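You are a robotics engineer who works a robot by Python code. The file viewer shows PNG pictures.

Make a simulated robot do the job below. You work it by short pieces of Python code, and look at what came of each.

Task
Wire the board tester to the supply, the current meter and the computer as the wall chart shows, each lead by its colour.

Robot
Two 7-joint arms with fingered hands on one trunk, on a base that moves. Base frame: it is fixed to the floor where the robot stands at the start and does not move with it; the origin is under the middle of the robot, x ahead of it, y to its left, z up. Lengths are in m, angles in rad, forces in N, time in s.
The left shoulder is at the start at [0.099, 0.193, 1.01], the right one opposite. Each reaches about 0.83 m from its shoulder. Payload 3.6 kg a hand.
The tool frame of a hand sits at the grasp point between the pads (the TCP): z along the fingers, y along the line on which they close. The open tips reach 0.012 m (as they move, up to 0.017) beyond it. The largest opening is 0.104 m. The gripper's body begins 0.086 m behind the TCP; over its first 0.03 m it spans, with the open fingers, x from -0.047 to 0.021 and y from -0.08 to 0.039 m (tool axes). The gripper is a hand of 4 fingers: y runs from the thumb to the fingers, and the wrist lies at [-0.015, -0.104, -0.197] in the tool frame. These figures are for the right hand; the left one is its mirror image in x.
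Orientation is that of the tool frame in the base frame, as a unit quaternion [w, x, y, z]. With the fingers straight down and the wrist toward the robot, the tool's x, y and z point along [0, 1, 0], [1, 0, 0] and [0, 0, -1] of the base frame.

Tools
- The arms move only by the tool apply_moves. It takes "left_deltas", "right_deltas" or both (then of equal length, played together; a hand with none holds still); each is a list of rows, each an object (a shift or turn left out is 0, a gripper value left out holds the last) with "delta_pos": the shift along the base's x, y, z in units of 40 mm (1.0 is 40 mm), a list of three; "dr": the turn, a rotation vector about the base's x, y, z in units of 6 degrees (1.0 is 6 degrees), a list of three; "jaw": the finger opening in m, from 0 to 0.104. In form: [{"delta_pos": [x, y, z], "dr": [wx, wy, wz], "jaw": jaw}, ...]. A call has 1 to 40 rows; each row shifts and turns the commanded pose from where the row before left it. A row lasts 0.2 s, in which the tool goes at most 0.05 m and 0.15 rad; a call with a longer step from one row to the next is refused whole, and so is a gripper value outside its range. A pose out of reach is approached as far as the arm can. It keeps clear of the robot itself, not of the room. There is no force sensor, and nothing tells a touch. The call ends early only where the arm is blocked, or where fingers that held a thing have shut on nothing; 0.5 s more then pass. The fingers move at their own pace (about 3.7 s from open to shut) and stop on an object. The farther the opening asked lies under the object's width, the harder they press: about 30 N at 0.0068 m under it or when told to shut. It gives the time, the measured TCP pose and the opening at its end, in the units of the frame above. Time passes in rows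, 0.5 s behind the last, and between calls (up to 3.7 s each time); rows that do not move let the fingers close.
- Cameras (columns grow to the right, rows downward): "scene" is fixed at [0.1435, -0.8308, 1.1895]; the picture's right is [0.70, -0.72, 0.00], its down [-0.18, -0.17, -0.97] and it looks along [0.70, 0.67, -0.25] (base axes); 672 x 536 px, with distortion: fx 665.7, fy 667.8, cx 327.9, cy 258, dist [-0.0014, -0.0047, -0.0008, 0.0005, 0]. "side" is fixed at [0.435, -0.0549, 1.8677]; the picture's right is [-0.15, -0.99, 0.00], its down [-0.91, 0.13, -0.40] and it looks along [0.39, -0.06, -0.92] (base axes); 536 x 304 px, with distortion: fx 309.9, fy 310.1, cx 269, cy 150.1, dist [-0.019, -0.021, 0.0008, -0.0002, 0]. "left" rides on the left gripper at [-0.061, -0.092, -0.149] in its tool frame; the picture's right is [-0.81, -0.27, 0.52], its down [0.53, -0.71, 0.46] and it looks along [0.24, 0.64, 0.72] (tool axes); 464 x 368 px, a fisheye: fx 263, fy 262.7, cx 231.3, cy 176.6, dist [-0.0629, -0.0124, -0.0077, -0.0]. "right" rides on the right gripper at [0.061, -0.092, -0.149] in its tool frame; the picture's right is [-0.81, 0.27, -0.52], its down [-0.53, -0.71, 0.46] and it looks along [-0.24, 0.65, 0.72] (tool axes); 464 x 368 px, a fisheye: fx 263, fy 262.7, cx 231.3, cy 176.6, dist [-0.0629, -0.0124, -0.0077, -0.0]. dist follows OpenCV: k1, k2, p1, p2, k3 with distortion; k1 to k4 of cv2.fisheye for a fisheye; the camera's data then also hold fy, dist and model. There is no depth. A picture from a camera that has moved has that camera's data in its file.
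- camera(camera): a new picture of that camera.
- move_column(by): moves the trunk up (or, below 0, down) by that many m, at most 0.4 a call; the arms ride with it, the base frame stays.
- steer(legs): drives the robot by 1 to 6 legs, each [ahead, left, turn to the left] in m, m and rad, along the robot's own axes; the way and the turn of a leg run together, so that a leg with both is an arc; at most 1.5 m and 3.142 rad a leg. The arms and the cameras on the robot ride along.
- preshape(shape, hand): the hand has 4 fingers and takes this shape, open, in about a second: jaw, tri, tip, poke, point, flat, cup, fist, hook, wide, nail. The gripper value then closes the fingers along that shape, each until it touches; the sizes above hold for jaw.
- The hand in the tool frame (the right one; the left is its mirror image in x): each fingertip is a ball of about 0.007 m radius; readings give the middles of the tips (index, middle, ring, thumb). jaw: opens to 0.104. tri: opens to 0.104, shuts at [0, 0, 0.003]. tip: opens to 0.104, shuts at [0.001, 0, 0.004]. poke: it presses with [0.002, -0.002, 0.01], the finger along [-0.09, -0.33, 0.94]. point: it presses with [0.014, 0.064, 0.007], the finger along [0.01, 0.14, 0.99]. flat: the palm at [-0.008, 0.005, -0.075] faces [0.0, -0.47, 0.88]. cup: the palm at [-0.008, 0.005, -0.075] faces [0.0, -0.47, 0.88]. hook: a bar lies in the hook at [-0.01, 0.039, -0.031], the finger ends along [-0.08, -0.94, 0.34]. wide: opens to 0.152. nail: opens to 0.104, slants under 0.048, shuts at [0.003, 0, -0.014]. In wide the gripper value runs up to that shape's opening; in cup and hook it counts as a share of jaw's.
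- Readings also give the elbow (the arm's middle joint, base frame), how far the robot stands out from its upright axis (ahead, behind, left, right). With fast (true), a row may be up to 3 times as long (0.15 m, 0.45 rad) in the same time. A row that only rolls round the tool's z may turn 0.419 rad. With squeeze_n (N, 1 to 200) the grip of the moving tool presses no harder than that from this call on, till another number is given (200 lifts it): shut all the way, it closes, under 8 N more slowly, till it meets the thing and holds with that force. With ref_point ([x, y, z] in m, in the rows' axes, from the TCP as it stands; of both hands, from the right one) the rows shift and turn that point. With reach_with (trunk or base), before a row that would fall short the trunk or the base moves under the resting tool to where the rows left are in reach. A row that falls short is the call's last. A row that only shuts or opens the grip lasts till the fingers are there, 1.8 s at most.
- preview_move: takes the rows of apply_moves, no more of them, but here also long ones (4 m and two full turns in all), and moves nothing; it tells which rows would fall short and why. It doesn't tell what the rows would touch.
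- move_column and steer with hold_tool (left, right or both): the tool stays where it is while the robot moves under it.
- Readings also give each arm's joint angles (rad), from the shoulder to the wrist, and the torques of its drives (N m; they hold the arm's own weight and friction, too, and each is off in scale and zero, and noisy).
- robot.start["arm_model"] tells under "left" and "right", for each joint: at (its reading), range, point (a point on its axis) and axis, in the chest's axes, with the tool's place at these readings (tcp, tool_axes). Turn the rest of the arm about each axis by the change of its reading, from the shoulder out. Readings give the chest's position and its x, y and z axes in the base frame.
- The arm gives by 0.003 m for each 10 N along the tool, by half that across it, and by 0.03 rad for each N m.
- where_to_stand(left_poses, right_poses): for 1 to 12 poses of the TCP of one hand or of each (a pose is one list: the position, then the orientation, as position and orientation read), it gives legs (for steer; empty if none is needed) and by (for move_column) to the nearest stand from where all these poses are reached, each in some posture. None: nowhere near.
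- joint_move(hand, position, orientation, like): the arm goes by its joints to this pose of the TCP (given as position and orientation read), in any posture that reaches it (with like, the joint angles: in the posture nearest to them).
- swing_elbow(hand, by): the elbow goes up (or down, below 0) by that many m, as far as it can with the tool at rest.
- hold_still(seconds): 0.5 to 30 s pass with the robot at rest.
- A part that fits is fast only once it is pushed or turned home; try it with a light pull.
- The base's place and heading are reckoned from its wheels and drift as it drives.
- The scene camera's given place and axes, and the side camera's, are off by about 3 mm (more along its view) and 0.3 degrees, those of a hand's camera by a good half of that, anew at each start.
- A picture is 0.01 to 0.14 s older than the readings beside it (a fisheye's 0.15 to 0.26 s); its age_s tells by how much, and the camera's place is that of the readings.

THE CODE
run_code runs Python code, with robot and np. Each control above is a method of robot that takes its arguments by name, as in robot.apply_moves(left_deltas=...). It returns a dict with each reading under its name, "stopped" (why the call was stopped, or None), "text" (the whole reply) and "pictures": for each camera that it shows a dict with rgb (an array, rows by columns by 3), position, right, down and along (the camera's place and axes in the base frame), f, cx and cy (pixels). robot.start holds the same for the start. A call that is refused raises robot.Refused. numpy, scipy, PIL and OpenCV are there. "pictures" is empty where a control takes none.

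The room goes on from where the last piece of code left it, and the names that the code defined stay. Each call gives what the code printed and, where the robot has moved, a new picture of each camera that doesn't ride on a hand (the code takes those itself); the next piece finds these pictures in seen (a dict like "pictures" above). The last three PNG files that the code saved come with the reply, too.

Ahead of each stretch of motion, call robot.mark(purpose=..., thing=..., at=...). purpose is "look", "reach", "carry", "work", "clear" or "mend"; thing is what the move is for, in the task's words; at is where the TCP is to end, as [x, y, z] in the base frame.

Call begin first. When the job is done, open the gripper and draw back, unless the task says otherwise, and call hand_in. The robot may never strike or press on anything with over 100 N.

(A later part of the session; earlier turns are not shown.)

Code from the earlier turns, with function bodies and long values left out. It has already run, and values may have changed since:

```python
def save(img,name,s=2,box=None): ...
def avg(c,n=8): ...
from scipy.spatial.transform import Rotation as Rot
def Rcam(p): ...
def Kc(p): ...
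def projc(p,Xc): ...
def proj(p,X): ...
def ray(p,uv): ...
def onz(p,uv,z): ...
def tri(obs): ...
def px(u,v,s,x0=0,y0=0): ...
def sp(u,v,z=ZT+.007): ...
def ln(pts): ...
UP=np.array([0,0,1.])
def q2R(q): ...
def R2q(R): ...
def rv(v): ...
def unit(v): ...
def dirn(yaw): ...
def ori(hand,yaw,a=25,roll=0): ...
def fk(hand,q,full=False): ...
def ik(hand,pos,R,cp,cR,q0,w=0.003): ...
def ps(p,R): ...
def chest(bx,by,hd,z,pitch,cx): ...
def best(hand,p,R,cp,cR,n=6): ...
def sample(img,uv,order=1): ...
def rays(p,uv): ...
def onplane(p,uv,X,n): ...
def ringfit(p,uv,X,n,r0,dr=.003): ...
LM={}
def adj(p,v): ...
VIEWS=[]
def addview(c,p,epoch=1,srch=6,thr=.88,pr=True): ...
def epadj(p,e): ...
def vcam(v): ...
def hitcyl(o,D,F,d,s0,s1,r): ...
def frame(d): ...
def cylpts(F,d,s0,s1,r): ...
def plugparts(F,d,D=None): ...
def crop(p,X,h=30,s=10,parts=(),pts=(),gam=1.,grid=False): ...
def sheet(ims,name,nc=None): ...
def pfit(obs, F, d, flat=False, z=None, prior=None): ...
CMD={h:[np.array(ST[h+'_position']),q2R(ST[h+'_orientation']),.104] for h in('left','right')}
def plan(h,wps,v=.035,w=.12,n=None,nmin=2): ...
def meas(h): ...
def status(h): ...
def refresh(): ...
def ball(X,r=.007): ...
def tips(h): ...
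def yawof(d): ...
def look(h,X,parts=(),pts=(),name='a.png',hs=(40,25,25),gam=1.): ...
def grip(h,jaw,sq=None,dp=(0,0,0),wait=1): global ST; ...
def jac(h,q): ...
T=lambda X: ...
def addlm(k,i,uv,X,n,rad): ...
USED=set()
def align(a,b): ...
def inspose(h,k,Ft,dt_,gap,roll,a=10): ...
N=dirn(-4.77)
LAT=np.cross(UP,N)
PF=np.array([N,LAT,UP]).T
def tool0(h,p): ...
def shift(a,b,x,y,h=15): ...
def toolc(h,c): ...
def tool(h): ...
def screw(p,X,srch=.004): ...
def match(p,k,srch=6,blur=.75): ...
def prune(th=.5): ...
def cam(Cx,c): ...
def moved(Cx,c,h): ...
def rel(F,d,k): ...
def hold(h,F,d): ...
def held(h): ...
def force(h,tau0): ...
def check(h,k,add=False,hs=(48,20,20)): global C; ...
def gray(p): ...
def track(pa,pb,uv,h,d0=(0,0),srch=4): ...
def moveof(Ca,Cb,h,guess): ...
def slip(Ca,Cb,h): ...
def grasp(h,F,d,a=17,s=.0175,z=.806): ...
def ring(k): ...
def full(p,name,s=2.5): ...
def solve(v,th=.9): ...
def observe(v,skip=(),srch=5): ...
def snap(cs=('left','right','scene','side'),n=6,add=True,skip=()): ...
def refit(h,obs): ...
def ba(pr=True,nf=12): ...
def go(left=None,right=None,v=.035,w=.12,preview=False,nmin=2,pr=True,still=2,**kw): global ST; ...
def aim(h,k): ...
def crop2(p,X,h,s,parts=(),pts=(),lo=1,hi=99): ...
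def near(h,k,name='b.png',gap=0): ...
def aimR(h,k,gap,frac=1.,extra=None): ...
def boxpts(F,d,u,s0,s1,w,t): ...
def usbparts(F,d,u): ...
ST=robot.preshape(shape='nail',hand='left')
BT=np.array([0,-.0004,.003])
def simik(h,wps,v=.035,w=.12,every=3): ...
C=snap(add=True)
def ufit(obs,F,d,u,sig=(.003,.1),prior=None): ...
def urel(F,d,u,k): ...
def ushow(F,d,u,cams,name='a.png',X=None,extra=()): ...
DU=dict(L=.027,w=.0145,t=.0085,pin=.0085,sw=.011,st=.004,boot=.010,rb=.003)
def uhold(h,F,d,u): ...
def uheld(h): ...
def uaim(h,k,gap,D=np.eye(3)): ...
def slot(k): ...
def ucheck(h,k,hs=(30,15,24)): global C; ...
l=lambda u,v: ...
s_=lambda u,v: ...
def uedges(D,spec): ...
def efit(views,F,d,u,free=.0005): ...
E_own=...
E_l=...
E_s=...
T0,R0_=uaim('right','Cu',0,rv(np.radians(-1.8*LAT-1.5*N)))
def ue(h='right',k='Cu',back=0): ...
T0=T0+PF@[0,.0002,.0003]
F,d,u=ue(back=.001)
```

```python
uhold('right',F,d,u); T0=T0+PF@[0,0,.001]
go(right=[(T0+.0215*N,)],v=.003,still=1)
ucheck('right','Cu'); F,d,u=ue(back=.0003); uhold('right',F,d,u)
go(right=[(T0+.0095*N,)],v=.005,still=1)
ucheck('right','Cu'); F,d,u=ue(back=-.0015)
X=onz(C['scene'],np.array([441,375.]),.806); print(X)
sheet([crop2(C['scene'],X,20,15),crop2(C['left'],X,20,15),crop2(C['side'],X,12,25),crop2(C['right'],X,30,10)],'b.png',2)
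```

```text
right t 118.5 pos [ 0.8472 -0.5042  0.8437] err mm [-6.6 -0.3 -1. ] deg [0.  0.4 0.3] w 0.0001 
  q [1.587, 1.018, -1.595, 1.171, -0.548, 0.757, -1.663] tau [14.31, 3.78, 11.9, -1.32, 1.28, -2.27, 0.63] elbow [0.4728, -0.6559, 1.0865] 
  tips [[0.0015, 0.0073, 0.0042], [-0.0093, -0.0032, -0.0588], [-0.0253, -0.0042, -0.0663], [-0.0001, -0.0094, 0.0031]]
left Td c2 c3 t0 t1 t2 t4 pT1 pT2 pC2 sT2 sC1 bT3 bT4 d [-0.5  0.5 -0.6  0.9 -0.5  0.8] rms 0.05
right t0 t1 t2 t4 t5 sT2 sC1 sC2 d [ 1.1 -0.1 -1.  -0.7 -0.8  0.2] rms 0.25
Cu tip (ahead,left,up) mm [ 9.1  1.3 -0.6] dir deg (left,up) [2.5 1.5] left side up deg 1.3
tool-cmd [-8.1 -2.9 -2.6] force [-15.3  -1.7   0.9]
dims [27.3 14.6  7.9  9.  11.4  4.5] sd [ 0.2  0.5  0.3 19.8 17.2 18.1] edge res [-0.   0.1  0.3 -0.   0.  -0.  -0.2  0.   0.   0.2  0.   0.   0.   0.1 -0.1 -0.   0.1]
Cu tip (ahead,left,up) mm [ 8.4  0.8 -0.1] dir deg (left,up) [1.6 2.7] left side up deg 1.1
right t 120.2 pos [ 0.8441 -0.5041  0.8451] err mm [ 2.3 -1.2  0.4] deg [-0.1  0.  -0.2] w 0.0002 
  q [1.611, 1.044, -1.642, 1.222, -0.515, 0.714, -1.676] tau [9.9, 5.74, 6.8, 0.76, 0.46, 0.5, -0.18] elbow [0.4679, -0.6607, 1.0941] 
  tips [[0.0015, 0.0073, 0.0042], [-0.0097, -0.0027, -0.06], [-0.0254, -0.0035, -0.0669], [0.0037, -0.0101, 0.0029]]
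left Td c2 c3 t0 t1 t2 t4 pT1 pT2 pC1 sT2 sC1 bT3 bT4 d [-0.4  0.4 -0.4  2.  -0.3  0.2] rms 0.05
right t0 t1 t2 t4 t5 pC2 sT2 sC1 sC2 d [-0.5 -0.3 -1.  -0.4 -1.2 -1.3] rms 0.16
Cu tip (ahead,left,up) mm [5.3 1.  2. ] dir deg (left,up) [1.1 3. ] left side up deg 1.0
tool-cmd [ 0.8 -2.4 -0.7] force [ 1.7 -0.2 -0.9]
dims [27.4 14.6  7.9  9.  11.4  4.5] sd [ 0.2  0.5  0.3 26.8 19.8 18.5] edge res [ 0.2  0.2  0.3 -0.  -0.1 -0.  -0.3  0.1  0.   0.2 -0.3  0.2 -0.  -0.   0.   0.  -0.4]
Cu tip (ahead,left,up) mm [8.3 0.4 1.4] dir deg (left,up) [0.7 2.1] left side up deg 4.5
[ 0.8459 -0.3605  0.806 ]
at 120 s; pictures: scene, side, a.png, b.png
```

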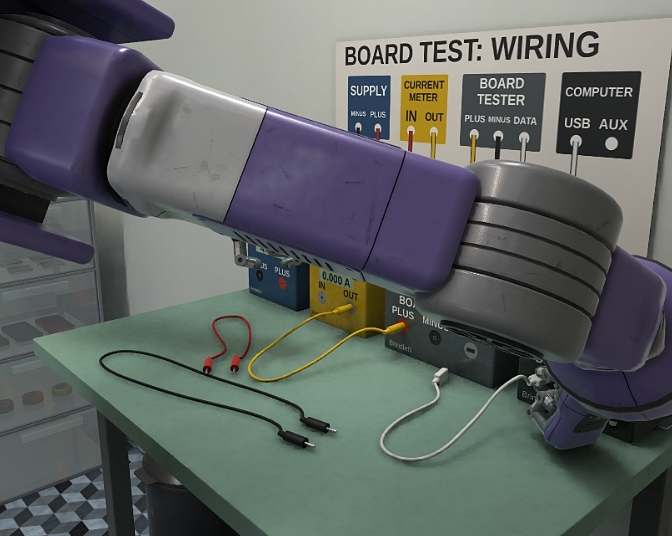

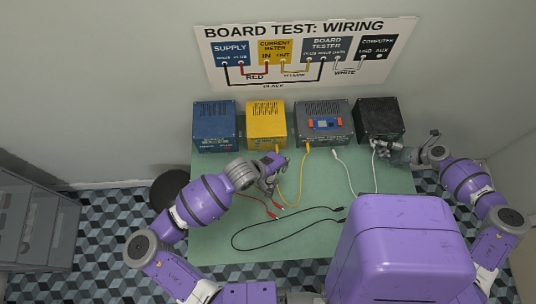

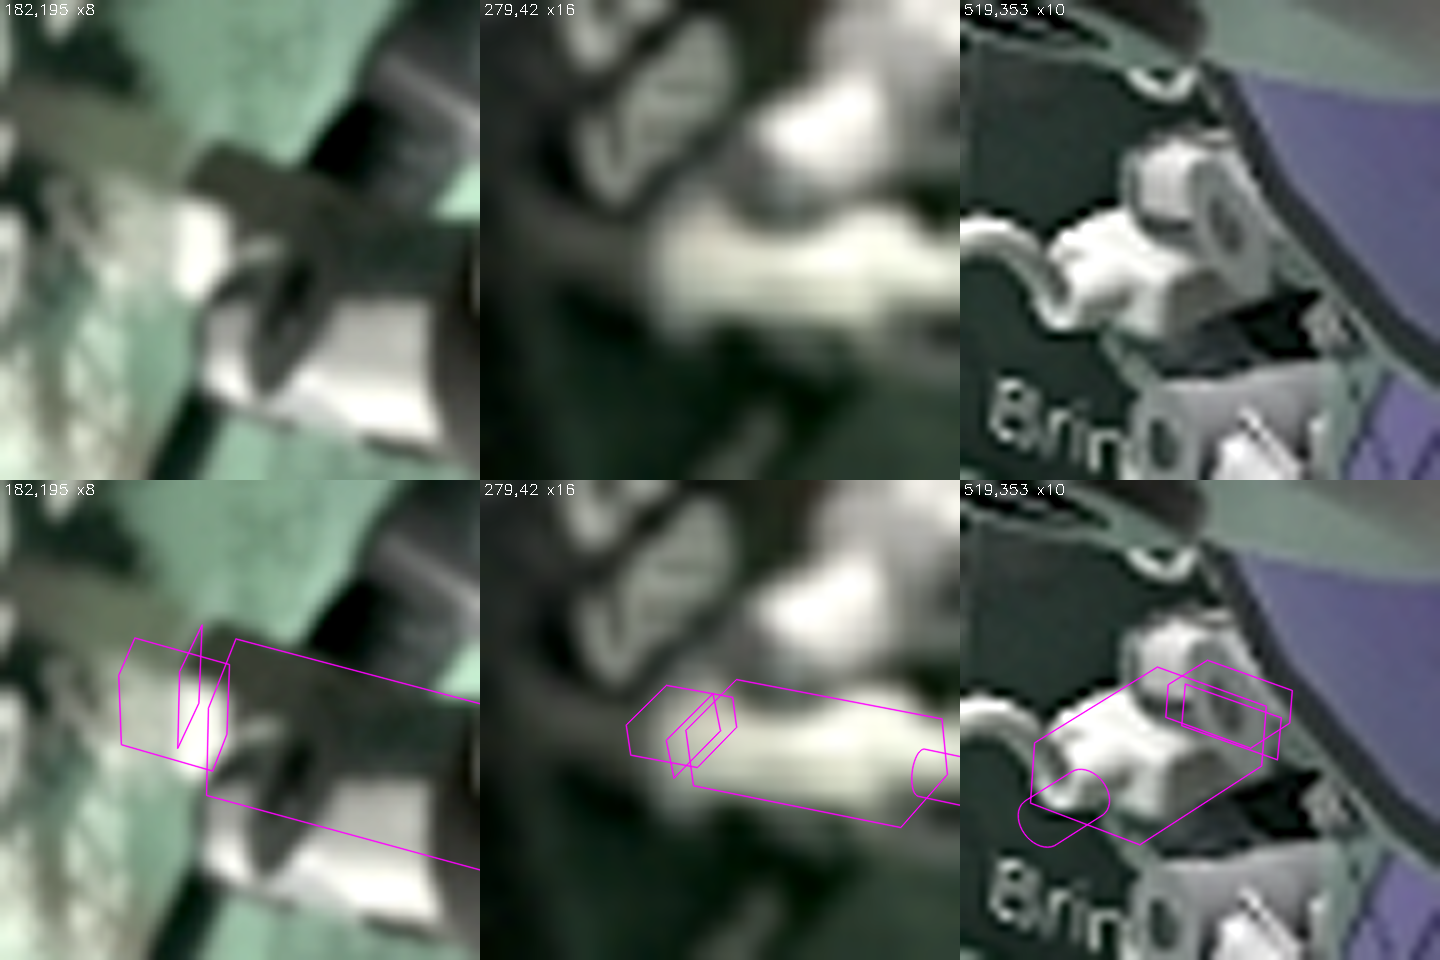

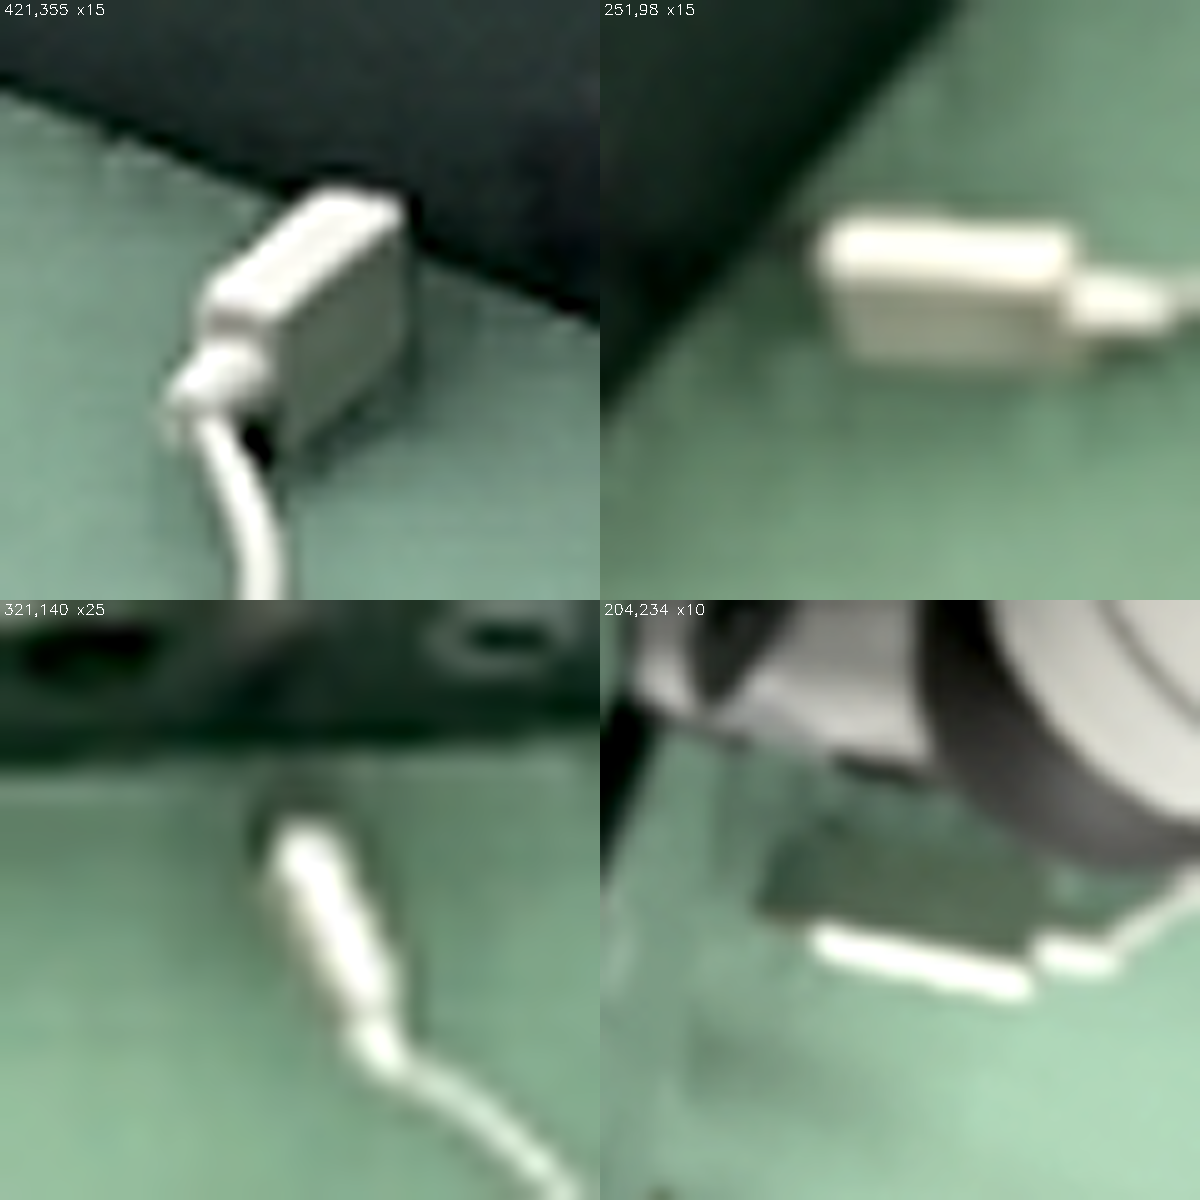

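```python
DU['pin']=.0086
w2,t2,sw2,st2,pn,Lu=DU['w']/2,DU['t']/2,DU['sw']/2,DU['st']/2,DU['pin'],DU['L']
Cr,Cl,Cs=C['right'],C['left'],C['scene']
s_=lambda u,v:px(u,v,15,421,355); l=lambda u,v:px(u-600,v,15,251,98); o=lambda u,v:px(u-600,v-600,10,204,234)
# plug frame: u down, n = d x u = left
ob=[(Cs,s_(407,205),(0,-w2,-t2)),(Cs,s_(328,183),(0,-w2,t2)),(Cs,s_(280,322),(-Lu,-w2,-t2)),(Cs,s_(197,300),(-Lu,-w2,t2)),(Cs,s_(410,345),(0,w2,-t2)),
(Cl,l(835,212),(0,-w2,-t2)),(Cl,l(815,272),(0,-w2,t2)),(Cl,l(1078,228),(-Lu,-w2,-t2)),(Cl,l(848,360),(0,w2,t2)),(Cr,o(812,927),(0,-w2,-t2)),(Cr,o(1030,972),(-Lu,-w2,-t2))]
Fp,dp,up=ufit(ob,X+.014*dirn(20),dirn(20),-UP,sig=(.01,.3)); print(Fp,yawof(dp),dp,up,(Fp-LM['Td']['X'])@PF)
Rg=ori('right',yawof(dp),38); G=Fp-.0185*dp; G[2]=.8095; Tg=G-Rg@BT+[.0003,.001,-.0005]
robot.mark(purpose='clear',thing='white lead',at=(CMD['right'][0]-.03*CMD['right'][1][:,2]).tolist())
grip('right',.016,dp=.001*N,wait=0); USED.add('Cu')
p,R,_=CMD['right']
WR=[(p-.026*R[:,2]+[0,0,.003],),(p-.035*R[:,2]+[0,0,.045],ori('right',-5,30,80),.024),([.825,-.44,.895],ori('right',8,35,40)),(Tg+[-.003,0,.03],Rg)]
simik('right',WR); go(right=WR,preview=True)
```

```text
res [ 0.  -0.1 -0.2  0.3  0.1 -0.3  0.1  0.  -0.1  0.5  0.3  0.2  0.3 -0.5 -0.   0.5 -0.2 -0.1 -0.1  0.4 -0.4 -0.1 -0.1 -0.2  0.  -0.   0.2 -0. ]
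[ 0.8547 -0.361   0.8069] 10.475230605866418 [0.983  0.1817 0.0267] [ 0.0344 -0.0389 -0.9987] [-0.0174  0.0268 -0.0365]
None
right t 121.9 pos [ 0.8429 -0.5045  0.8454] err mm [ 0.1 -1.6  0.7] deg [ 0.1  0.2 -0.2] w 0.0169 
  q [1.611, 1.044, -1.641, 1.218, -0.517, 0.719, -1.674] tau [9.98, 5.61, 6.87, 0.29, 0.42, 0.09, -0.07] elbow [0.4679, -0.6607, 1.0941] 
  tips [[-0.0007, 0.0141, 0.0036], [-0.0084, -0.0026, -0.0499], [-0.0249, -0.0068, -0.0554], [-0.0001, -0.0169, 0.0028]]
0 [ 0.84 -0.51  0.84] [ 1.6   1.05 -1.63  1.21 -0.51  0.74 -1.7 ] 0.0000 [ 0.46 -0.66  1.09] [ 0.72 -0.66  0.95]
3 [ 0.82 -0.53  0.88] [ 1.77  1.19 -1.72  1.4  -0.72  0.7  -1.44] 0.0000 [ 0.44 -0.68  1.13] [ 0.7  -0.67  1.01]
6 [ 0.82 -0.51  0.89] [ 2.01  1.19 -1.9   1.62 -1.29  0.65 -0.93] 0.0000 [ 0.44 -0.68  1.16] [ 0.7  -0.61  1.05]
9 [ 0.82 -0.46  0.89] [ 2.12  1.07 -1.97  1.83 -1.88  0.8  -0.44] 0.0000 [ 0.48 -0.66  1.17] [ 0.71 -0.52  1.08]
12 [ 0.83 -0.42  0.89] [ 2.14  0.89 -2.01  1.94 -2.22  1.07 -0.16] 0.0000 [ 0.52 -0.63  1.18] [ 0.7  -0.43  1.07]
15 [ 0.83 -0.39  0.86] [ 2.08  0.62 -2.08  1.92 -2.43  1.38  0.02] 0.0000 [ 0.58 -0.57  1.17] [ 0.69 -0.34  1.03]
18 [ 0.83 -0.36  0.84] [ 2.01  0.42 -2.14  1.82 -2.52  1.57  0.09] 0.0000 [ 0.61 -0.52  1.14] [ 0.68 -0.29  0.99]
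19 rows: every row is in reach
right fingertips at the last pose, as now bent (base frame): [[0.838, -0.379, 0.839], [0.795, -0.369, 0.876], [0.778, -0.368, 0.871], [0.831, -0.348, 0.84]]
at 122 s; pictures: scene, side
```

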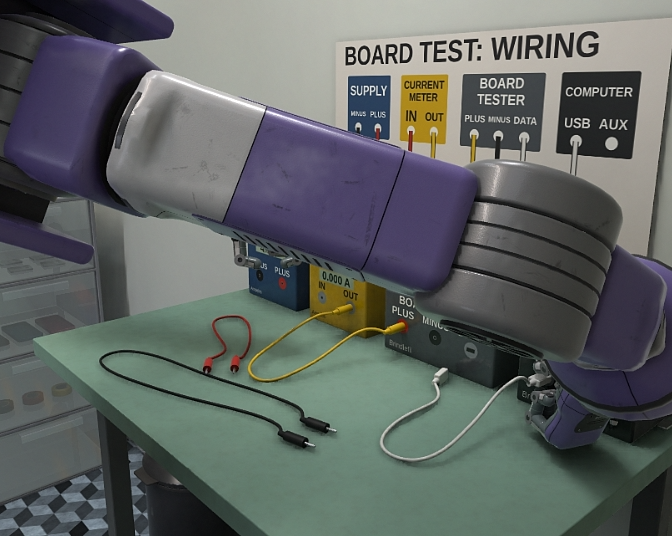

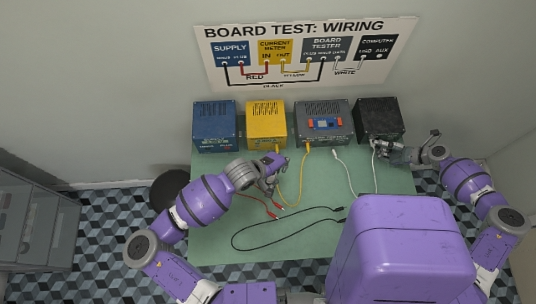

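```python
WR=[(p-.028*R[:,2]+[0,0,.003],),(p-.04*R[:,2]+[0,0,.055],ori('right',-5,30,78),.024),([.825,-.44,.905],ori('right',5,35,35)),(Tg+[-.003,0,.03],Rg)]
robot.mark(purpose='reach',thing='white lead',at=Tg.tolist())
go(right=WR,v=.03)
C=snap(add=True); print(tool('right')[0]-CMD['right'][0])
look('right',G,usbparts(Fp,dp,up),hs=(48,24,24),gam=.9)
ushow(LM['Cu']['X'],N,LAT,((C['scene'],24),(C['left'],15),(C['right'],24)),'b.png')
```

```text
right t 126.2 pos [ 0.834  -0.3656  0.8414] err mm [ 1.9 -1.6  0. ] deg [ 0.1  0.2 -0.1] w 0.0226 
  q [2.066, 0.384, -2.213, 1.817, -2.47, 1.525, 0.136] tau [11.79, -0.42, 6.06, -0.04, -0.53, 0.55, 0.02] elbow [0.615, -0.5093, 1.1576] 
  tips [[0.0013, 0.0173, 0.004], [-0.0091, -0.0026, -0.0481], [-0.0256, -0.0071, -0.0556], [0.001, -0.0197, 0.0035]]
left Td c2 c3 t0 t1 t2 t4 pT1 pC2 sT2 bT3 bT4 d [-0.5  0.5 -0.4  1.4 -0.9  0.2] rms 0.05
right Tm Td Ca pT1 pT2 pT3 pC1 pC2 vT1 vT2 sT1 sT2 sC1 bT3 bT4 d [ 0.8 -1.   0.   1.   0.1  1.1] rms 0.19
[-0.     -0.0006  0.0007]
at 126 s; pictures: scene, side, a.png, b.png
```

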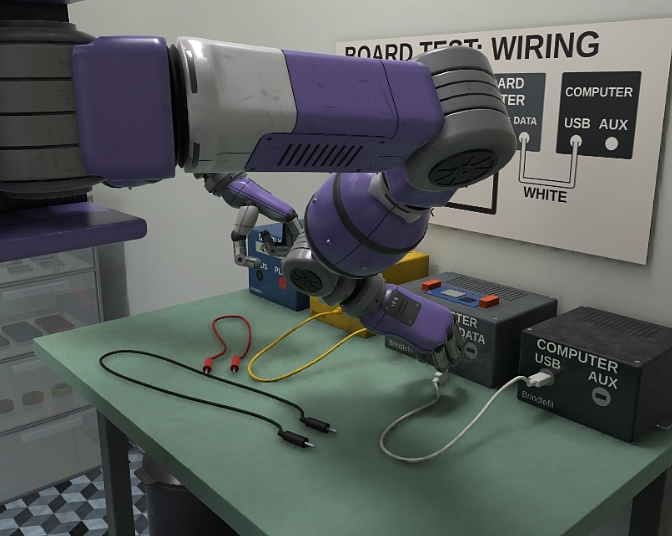

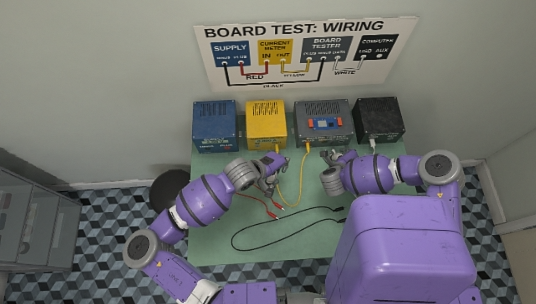

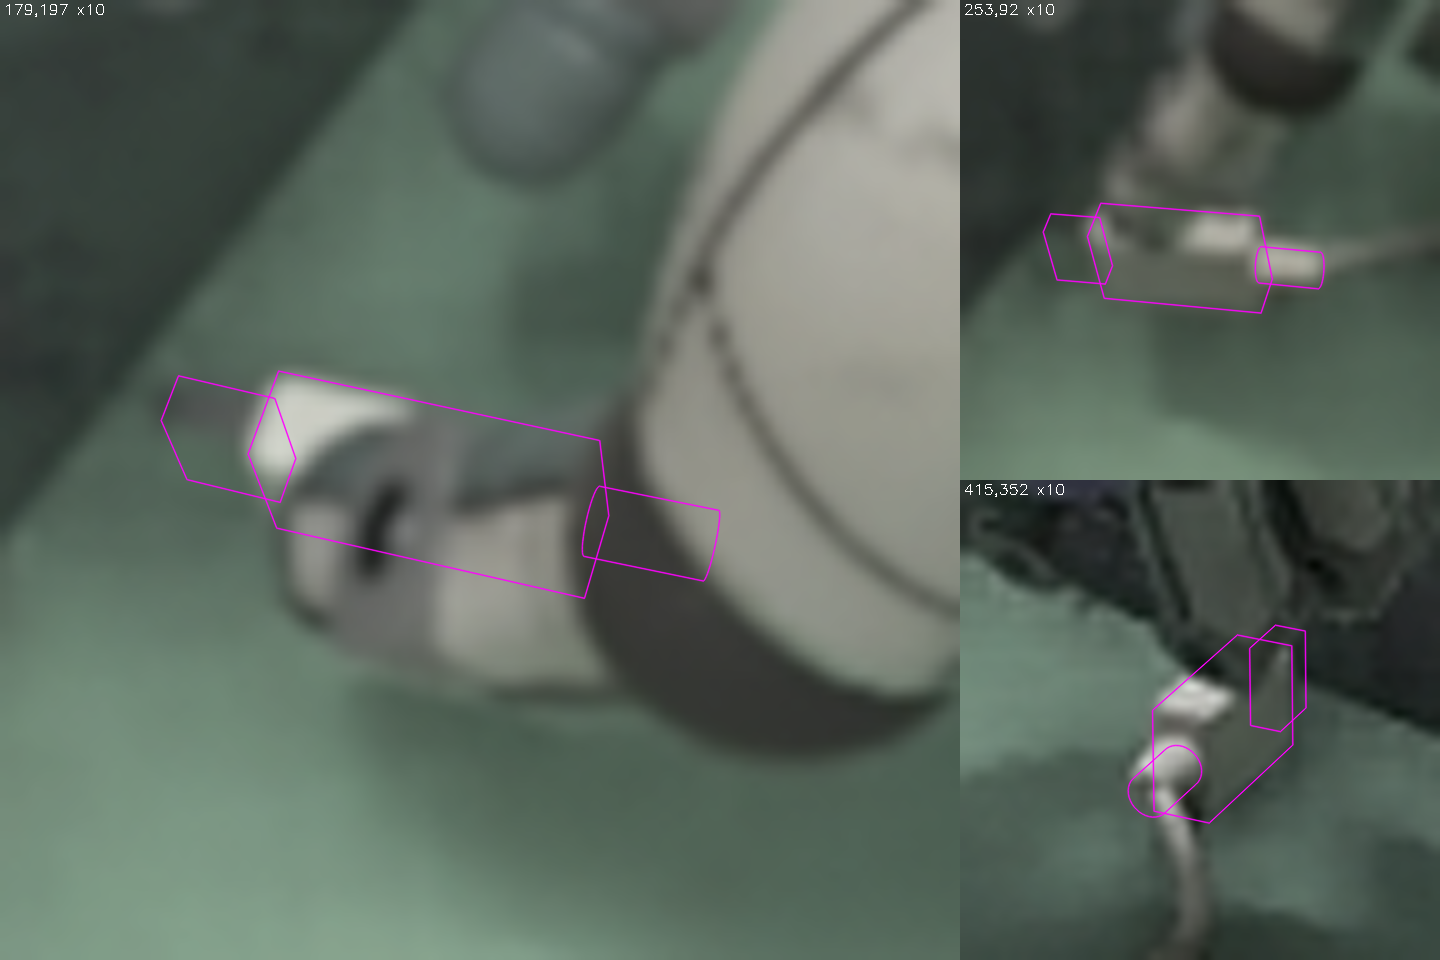

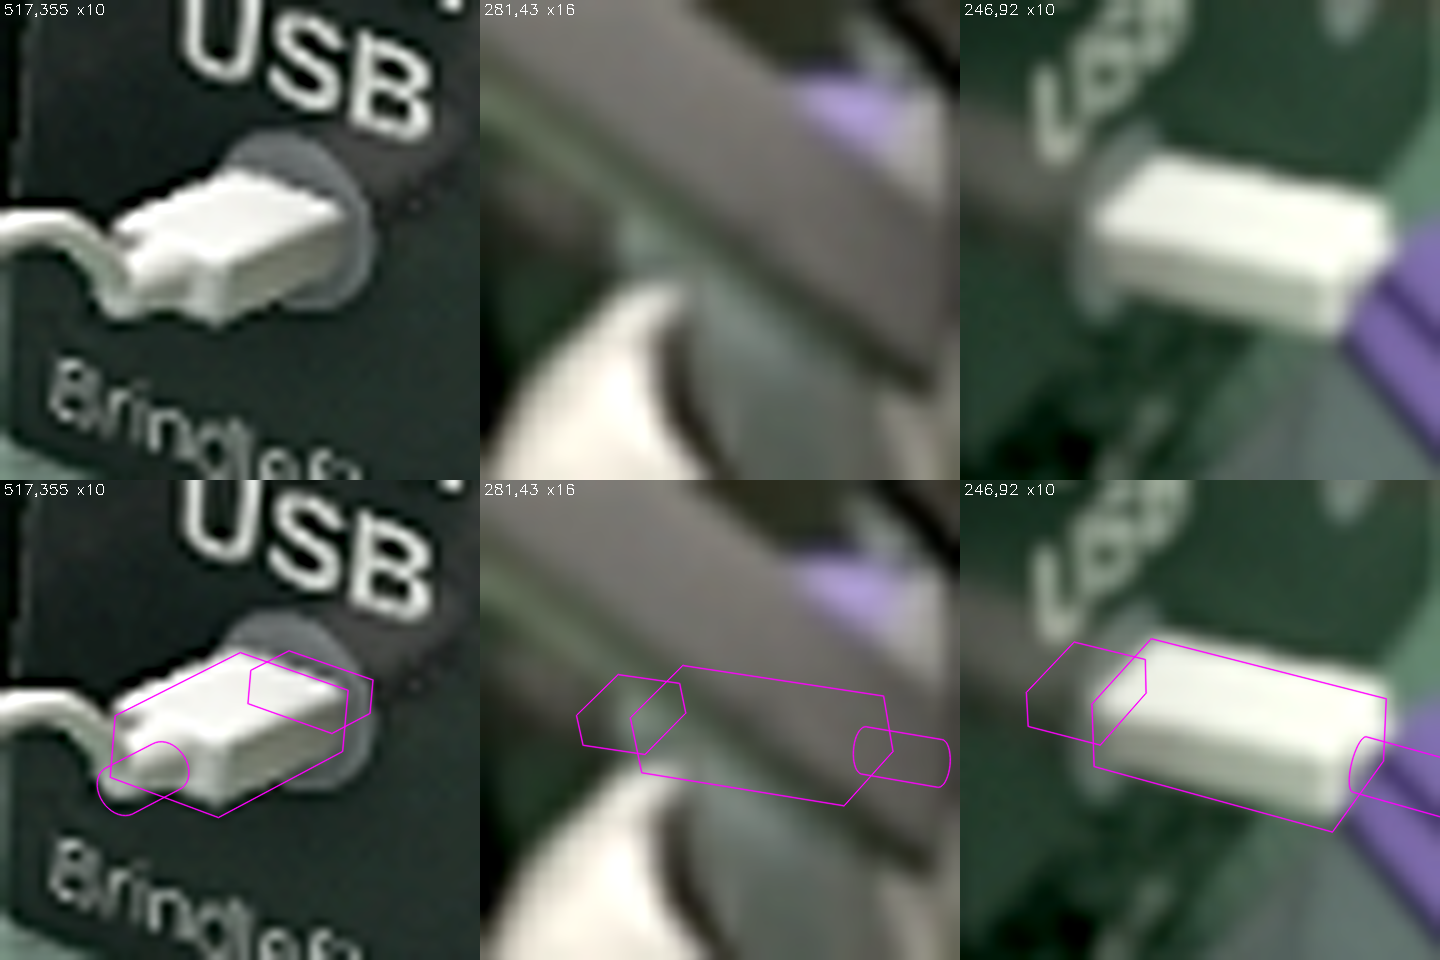

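```python
Tg2=Tg+[-.0003,-.0004,-.0002]
go(right=[(Tg2+[0,0,.016],),(Tg2,)],v=.012,still=0)
grip('right',0,8,wait=2)
Cg=C=snap(add=False); print(tool('right')[0]-CMD['right'][0])
look('right',G,usbparts(Fp,dp,up),hs=(48,24,24),gam=.9)
```

```text
right t 127.7 pos [ 0.8342 -0.3658  0.8134] err mm [-0.6 -1.4  2.2] deg [-0.2 -0.2  0. ] w 0.0227 
  q [2.0, 0.358, -2.234, 1.749, -2.519, 1.499, 0.159] tau [11.86, 0.5, 5.33, 0.38, -0.45, 0.52, 0.0] elbow [0.6157, -0.5043, 1.1386] 
  tips [[0.0013, 0.0173, 0.004], [-0.0091, -0.0026, -0.0481], [-0.0256, -0.0071, -0.0556], [0.001, -0.0197, 0.0035]]
None
right t 129.6 pos [ 0.8342 -0.3661  0.8134] err mm [-0.6 -1.7  2.2] deg [-0.2 -0.1 -0.1] w 0.0065 
  q [2.0, 0.36, -2.234, 1.749, -2.519, 1.499, 0.159] tau [12.05, -0.57, 5.6, 0.29, -0.48, 0.58, -0.02] elbow [0.6157, -0.5043, 1.1386] 
  tips [[0.0004, 0.0101, 0.0036], [-0.0076, -0.0027, -0.0551], [-0.0249, -0.0054, -0.0632], [0.0002, -0.009, 0.0028]]
left Tm Td Ca c2 c3 t0 t1 t2 t4 pT1 pT2 pC1 pC2 sC1 bT3 bT4 d [-0.4  0.2 -0.6  1.4 -0.1 -0. ] rms 0.08
right Tm Td Ca pT1 pT2 pT3 pC1 pC2 vT2 sT2 sC1 bT3 bT4 d [-0.5  0.9 -0.1 -0.1  1.4 -0.6] rms 0.15
[-0.0019 -0.0013  0.0013]
at 130 s; pictures: scene, side, a.png
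```

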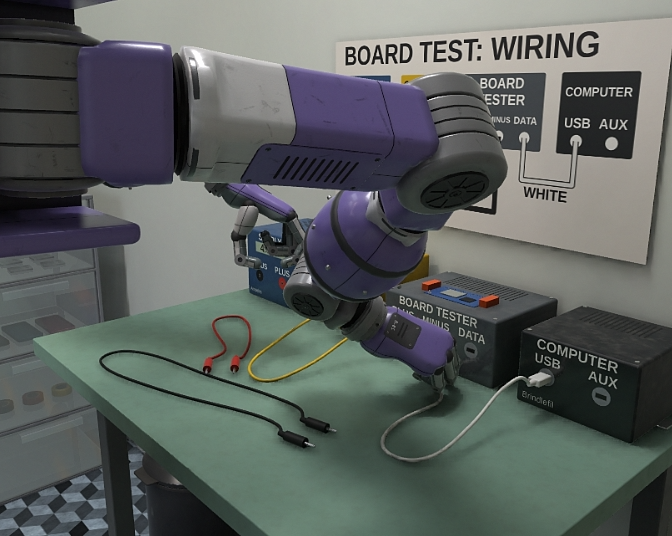

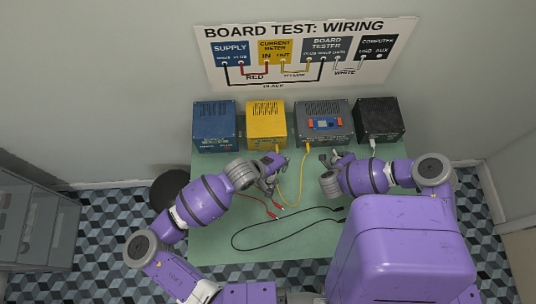

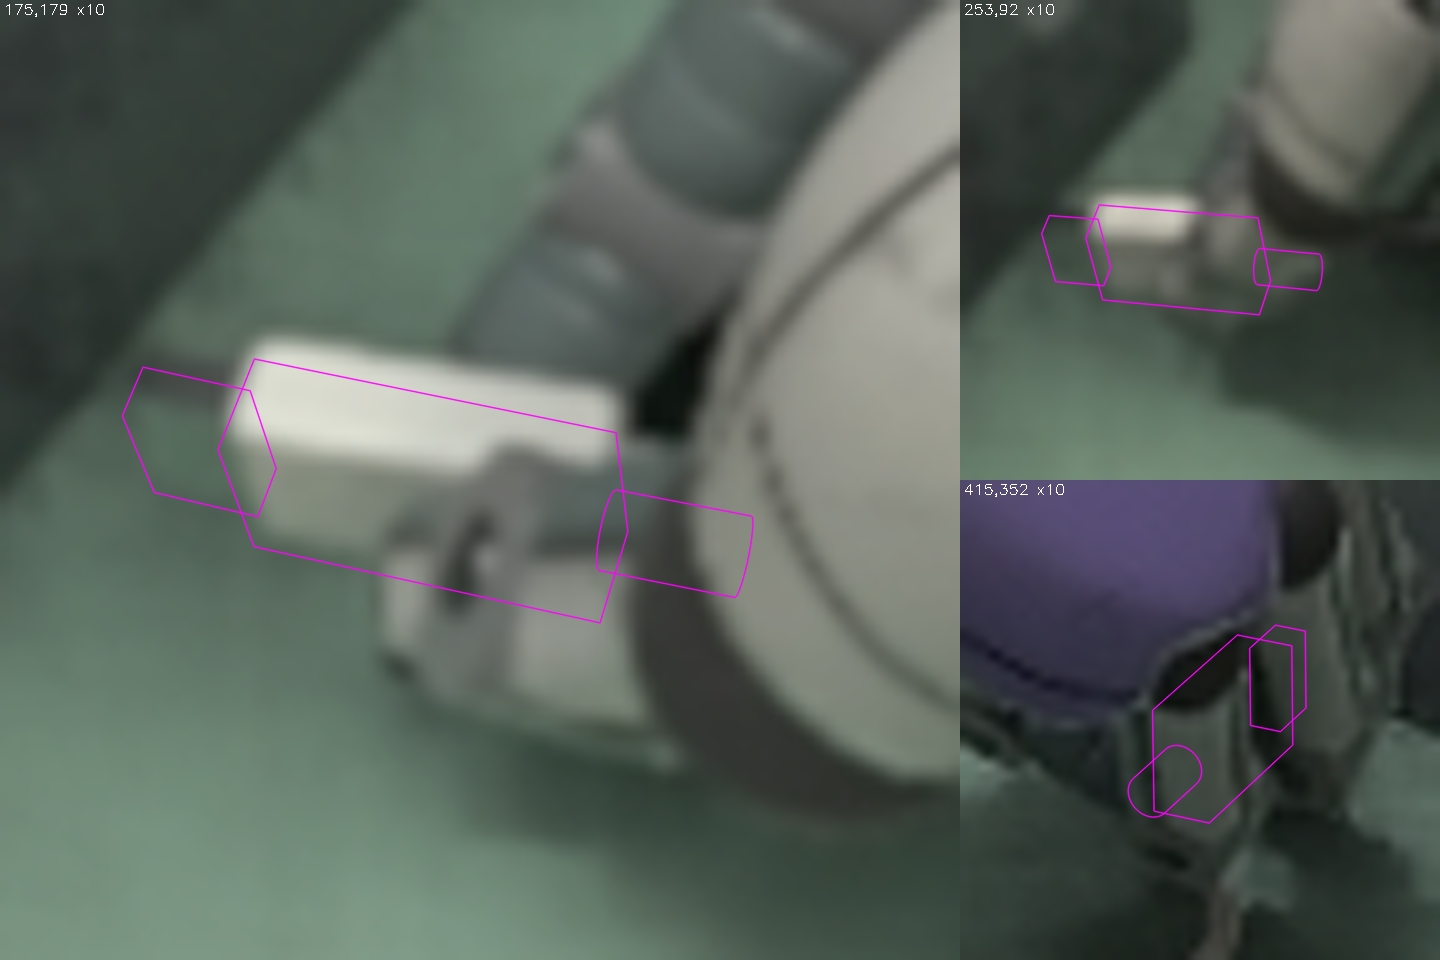

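```python
Cr,Cl=C['right'],C['left']; o=lambda u,v:px(u,v,10,175,179); l=lambda u,v:px(u-960,v,10,253,92)
ob=[(Cr,o(257,333),(0,-w2,-t2)),(Cr,o(220,432),(0,-w2,t2)),(Cr,o(258,537),(0,w2,t2)),(Cr,o(627,390),(-Lu,-w2,-t2)),(Cr,o(450,472),(-.015,-w2,t2),(1,0,0)),(Cl,l(1097,192),(0,-w2,-t2)),(Cl,l(1086,236),(0,-w2,t2))]
F,d,u=ufit(ob,Fp,dp,up,prior=lambda G,R:[R[2,0]/.03*.3,(G[2]-.807)/.001*.3]); uhold('right',F,d,u)
p,R=tool('right'); Ft=(F-p)@R; Rp_=R.T@np.array([d,u,np.cross(d,u)]).T; print(Ft,Rp_)
Ri=ori('right',yawof(N),38,87); Ri=align(Ri@Rp_[:,0],N)@Ri; print('left side up',np.degrees((Ri@Rp_)[2,1]))
pi_=LM['Td']['X']-.021*N+.009*UP-Ri@Ft+[0,.002,0]
print('knuckles',[(pi_+Ri@k)[2]-.009 for k in([.01,.041,-.075],[-.03,.039,-.075],[0,.040,-.03])])
robot.mark(purpose='carry',thing='white lead',at=pi_.tolist())
p=CMD['right'][0]
go(right=[(p+[-.002,0,.022],)],v=.01,still=0,squeeze_n=14)
WR=[((p+pi_)/2+[-.008,0,.035],ori('right',3,38,45)),(pi_,Ri)]
go(right=WR,v=.02,squeeze_n=28)
tau0=np.array(ST['right_joint torques']); ucheck('right','Td'); save(C['left']['rgb'],'b.png',3,(180,0,440,200))
```

```text
res [-0.2  0.4  0.1  0.   0.2 -0.3 -0.4  0.2 -0.2  0.1  0.5  0.1 -0.6  0.1  0.2  0.  -0.1  0.1  0.  -0.2  0. ]
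[0.0145 0.0003 0.0175] [[ 0.7905 -0.6087 -0.0681]
 [-0.0535  0.0421 -0.9977]
 [ 0.6102  0.7923  0.0007]]
left side up -5.419101400225365
knuckles [np.float64(0.8097563630918587), np.float64(0.8121606053438535), np.float64(0.8075160270482152)]
right t 130.9 pos [ 0.8338 -0.3658  0.8349] err mm [ 1.  -1.4  1.7] deg [-0.2 -0.3  0. ] w 0.0061 
  q [2.046, 0.38, -2.217, 1.799, -2.491, 1.524, 0.14] tau [12.11, 0.31, 5.94, 0.19, -0.45, 0.61, -0.03] elbow [0.6168, -0.5113, 1.1543] 
  tips [[0.0004, 0.0101, 0.0036], [-0.0083, -0.0014, -0.0592], [-0.0247, -0.0052, -0.0668], [0.0008, -0.0084, 0.0028]]
right t 135.1 pos [ 0.8261 -0.3896  0.8545] err mm [-0.4 -1.1  0.3] deg [-0.1 -0.1 -0.1] w 0.0051 
  q [1.826, 1.033, -1.918, 1.74, -1.375, 0.234, -0.492] tau [9.38, 2.12, 7.65, 0.74, 0.11, -0.35, -0.14] elbow [0.4804, -0.6575, 1.1196] 
  tips [[0.0006, 0.0084, 0.0028], [-0.0083, -0.0014, -0.0592], [-0.0248, -0.0045, -0.0645], [0.0004, -0.0074, 0.0019]]
left Tm Ca c2 c3 t0 t1 t2 t4 pT1 pT2 pC1 pC2 sT2 sC1 bT3 bT4 d [-0.6  0.4 -0.6  1.7  0.1  0.3] rms 0.06
right Tm t2 t4 t5 pM1 pM2 pT1 pT2 pT3 pC1 sM2 sT2 sC1 bT4 d [ 1.1 -0.9 -0.7  1.   0.8 -0.7] rms 0.18
Td tip (ahead,left,up) mm [-14.5  -0.7   8.5] dir deg (left,up) [-0.1  0.2] left side up deg -5.6
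tool-cmd [-2.  -2.6 -0.6] force [0. 0. 0.]
at 135 s; pictures: scene, side, a.png, b.png
```

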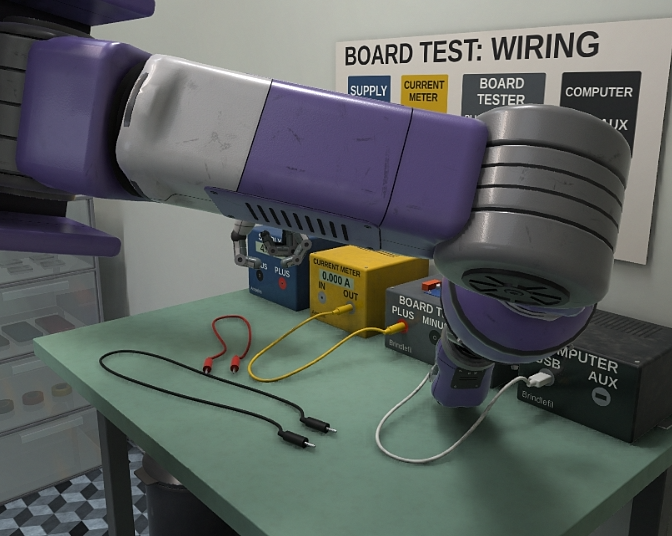

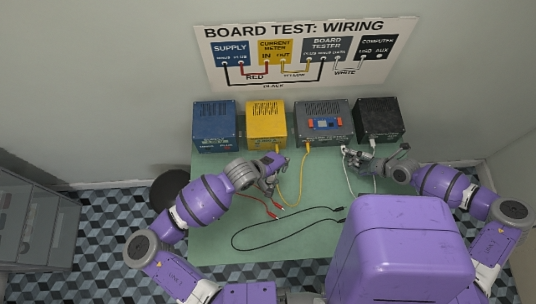

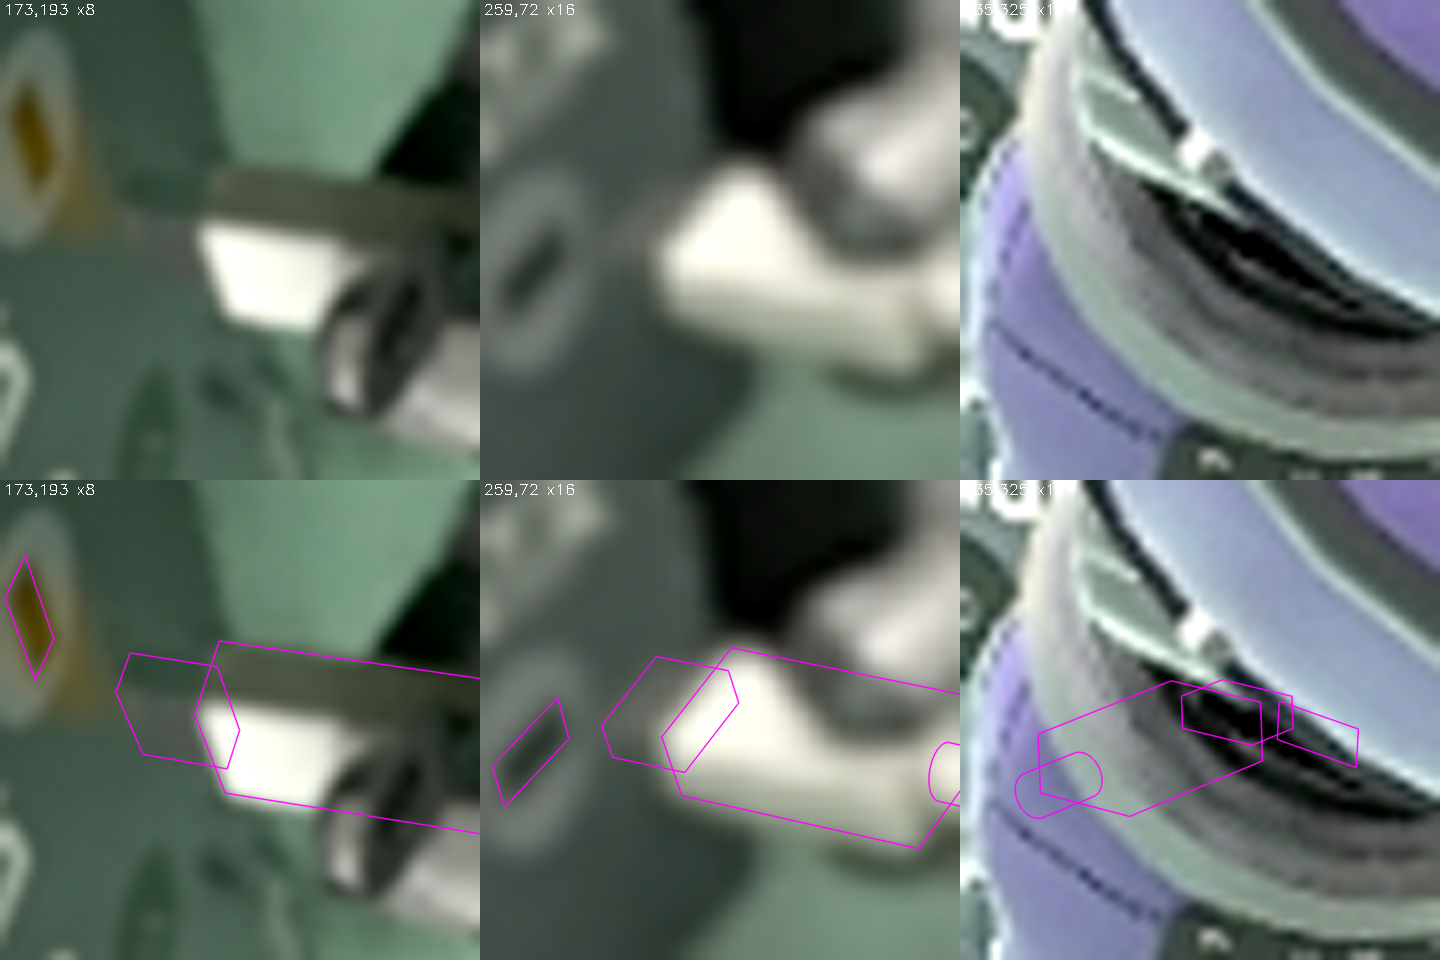

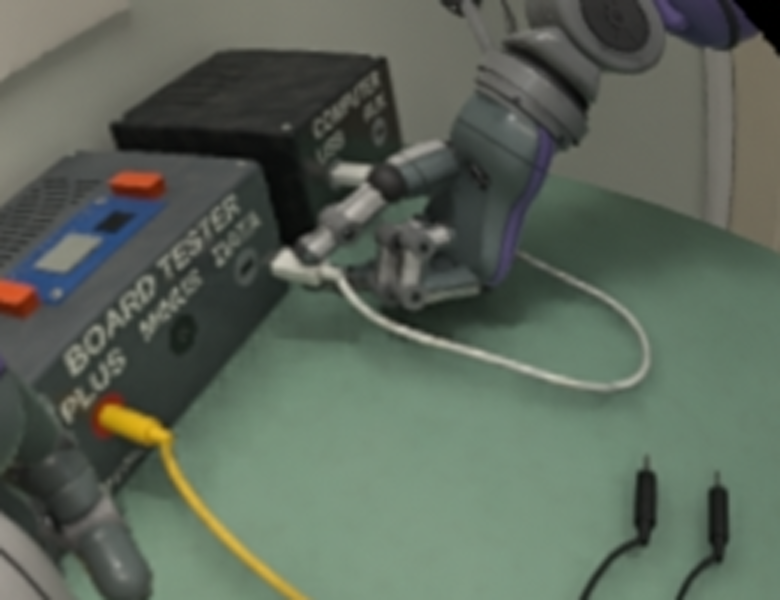

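```python
for c in('left','right'): observe(C[c]['v']); VIEWS.append(C[c]['v'])
ba(False); refresh()
E_own=[('b','long',-1,-1,(.08,.42)),('b','long',-1,1,(.05,.3)),('b','long',1,1,(.05,.2)),('b','wide',0,1,(-.6,.6)),('s','long',-1,-1,(.2,.7)),('s','long',-1,1,(.2,.7)),('s','long',1,1,(.4,.8)),('b','thick',0,-1,(-.6,.3))]
def ue(h='right',k='Td',back=0):
    F,d,u=uheld(h); o=efit([(C['right'],E_own),(C['left'],E_l)],F-back*d,d,u,.0002); urel(*o[:3],k); return o[:3]
F,d,u=ue(); uhold('right',F,d,u)
D=align(d,N); D=rv(N*np.clip(-(D@u)[2],-.06,.06))@D; pt,Rt=uaim('right','Td',.002,D); print(np.degrees(Rot.from_matrix(D).as_rotvec())@PF)
print('knuckles',[(pt+Rt@k)[2]-.0006 for k in([.01,.041,-.075],[-.03,.039,-.075],[0,.040,-.03])])
go(right=[(pt,Rt)],v=.006,w=.05)
tau0=np.array(ST['right_joint torques']); ucheck('right','Td'); F,d,u=ue()
X=LM['Td']['X']
sheet([crop2(c,X-.003*N,h,s,pp,hi=93) for pp in((),usbparts(F,d,u)[:2]+[slot('Td'),ring('Td')]) for c,h,s in((C['right'],22,15),(C['left'],15,22))],'a.png',2)
```

```text
left Tm Td Ca c2 c3 t0 t1 t2 t4 pT1 pT2 pC1 pC2 sT2 sC1 bT3 bT4 d [-0.6  0.4 -0.5  1.8 -0.   0.3] rms 0.06
right Tm t2 t4 t5 pM1 pM2 pT1 pT2 pT3 pC1 sM2 sT2 sC1 bT4 d [ 1.1 -0.9 -0.7  1.   0.8 -0.5] rms 0.18
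left [-0.4  0.2 -0.4  1.3 -0.   0.3]
right [ 0.8 -0.4 -0.4  0.6  0.7 -0.7]
dims [27.3 14.6  7.9  8.6 11.4  4.5] sd [ 0.2  0.3  0.2 18.4 21.3 17.8] edge res [-0.3  0.1 -0.2 -0.2  0.2 -0.  -0.1  0.3 -0.1 -0.  -0.   0.1  0. ]
Td tip (ahead,left,up) mm [-14.5   0.1   7.8] dir deg (left,up) [ 1.6 -0.4] left side up deg -1.7
[ 1.6941 -0.3587 -1.6294]
knuckles [np.float64(0.8078871698079574), np.float64(0.8108357623224244), np.float64(0.8069978126896789)]
right t 136.8 pos [ 0.8388 -0.3891  0.847 ] err mm [-0.1 -0.2  0.9] deg [ 0.1 -0.2 -0.1] w 0.0051 
  q [1.749, 1.002, -1.848, 1.676, -1.293, 0.216, -0.576] tau [9.82, 3.37, 7.59, 0.87, 0.13, -0.43, -0.07] elbow [0.4884, -0.6527, 1.1055] 
  tips [[0.0006, 0.0084, 0.0028], [-0.0083, -0.0014, -0.0592], [-0.0243, -0.0036, -0.0662], [0.0004, -0.0074, 0.0019]]
left Tm Ca c2 c3 t0 t1 t2 t4 pT1 pT2 pC1 pC2 sC1 bT3 bT4 d [-0.3  0.2 -0.4  1.6 -0.4  0.4] rms 0.06
right t2 t4 pT1 pT3 pC1 sT2 sC1 bT4 d [-0.2  0.1 -1.1  7.1  4.4  1.3] rms 0.09
Td tip (ahead,left,up) mm [-0.8  0.8 -0.3] dir deg (left,up) [ 0.1 -0.3] left side up deg -0.1
tool-cmd [-0.5 -1.3 -0.6] force [0. 0. 0.]
dims [27.3 14.6  8.   8.6 11.4  4.4] sd [ 0.2  0.3  0.2 16.7 20.2 17.5] edge res [-0.2  0.1 -0.1 -0.   0.1 -0.1  0.   0.1 -0.2 -0.   0.1  0.2  0.1]
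Td tip (ahead,left,up) mm [-1.1  0.5 -0.2] dir deg (left,up) [ 0.4 -1. ] left side up deg 0.7
at 137 s; pictures: scene, side, a.png
```

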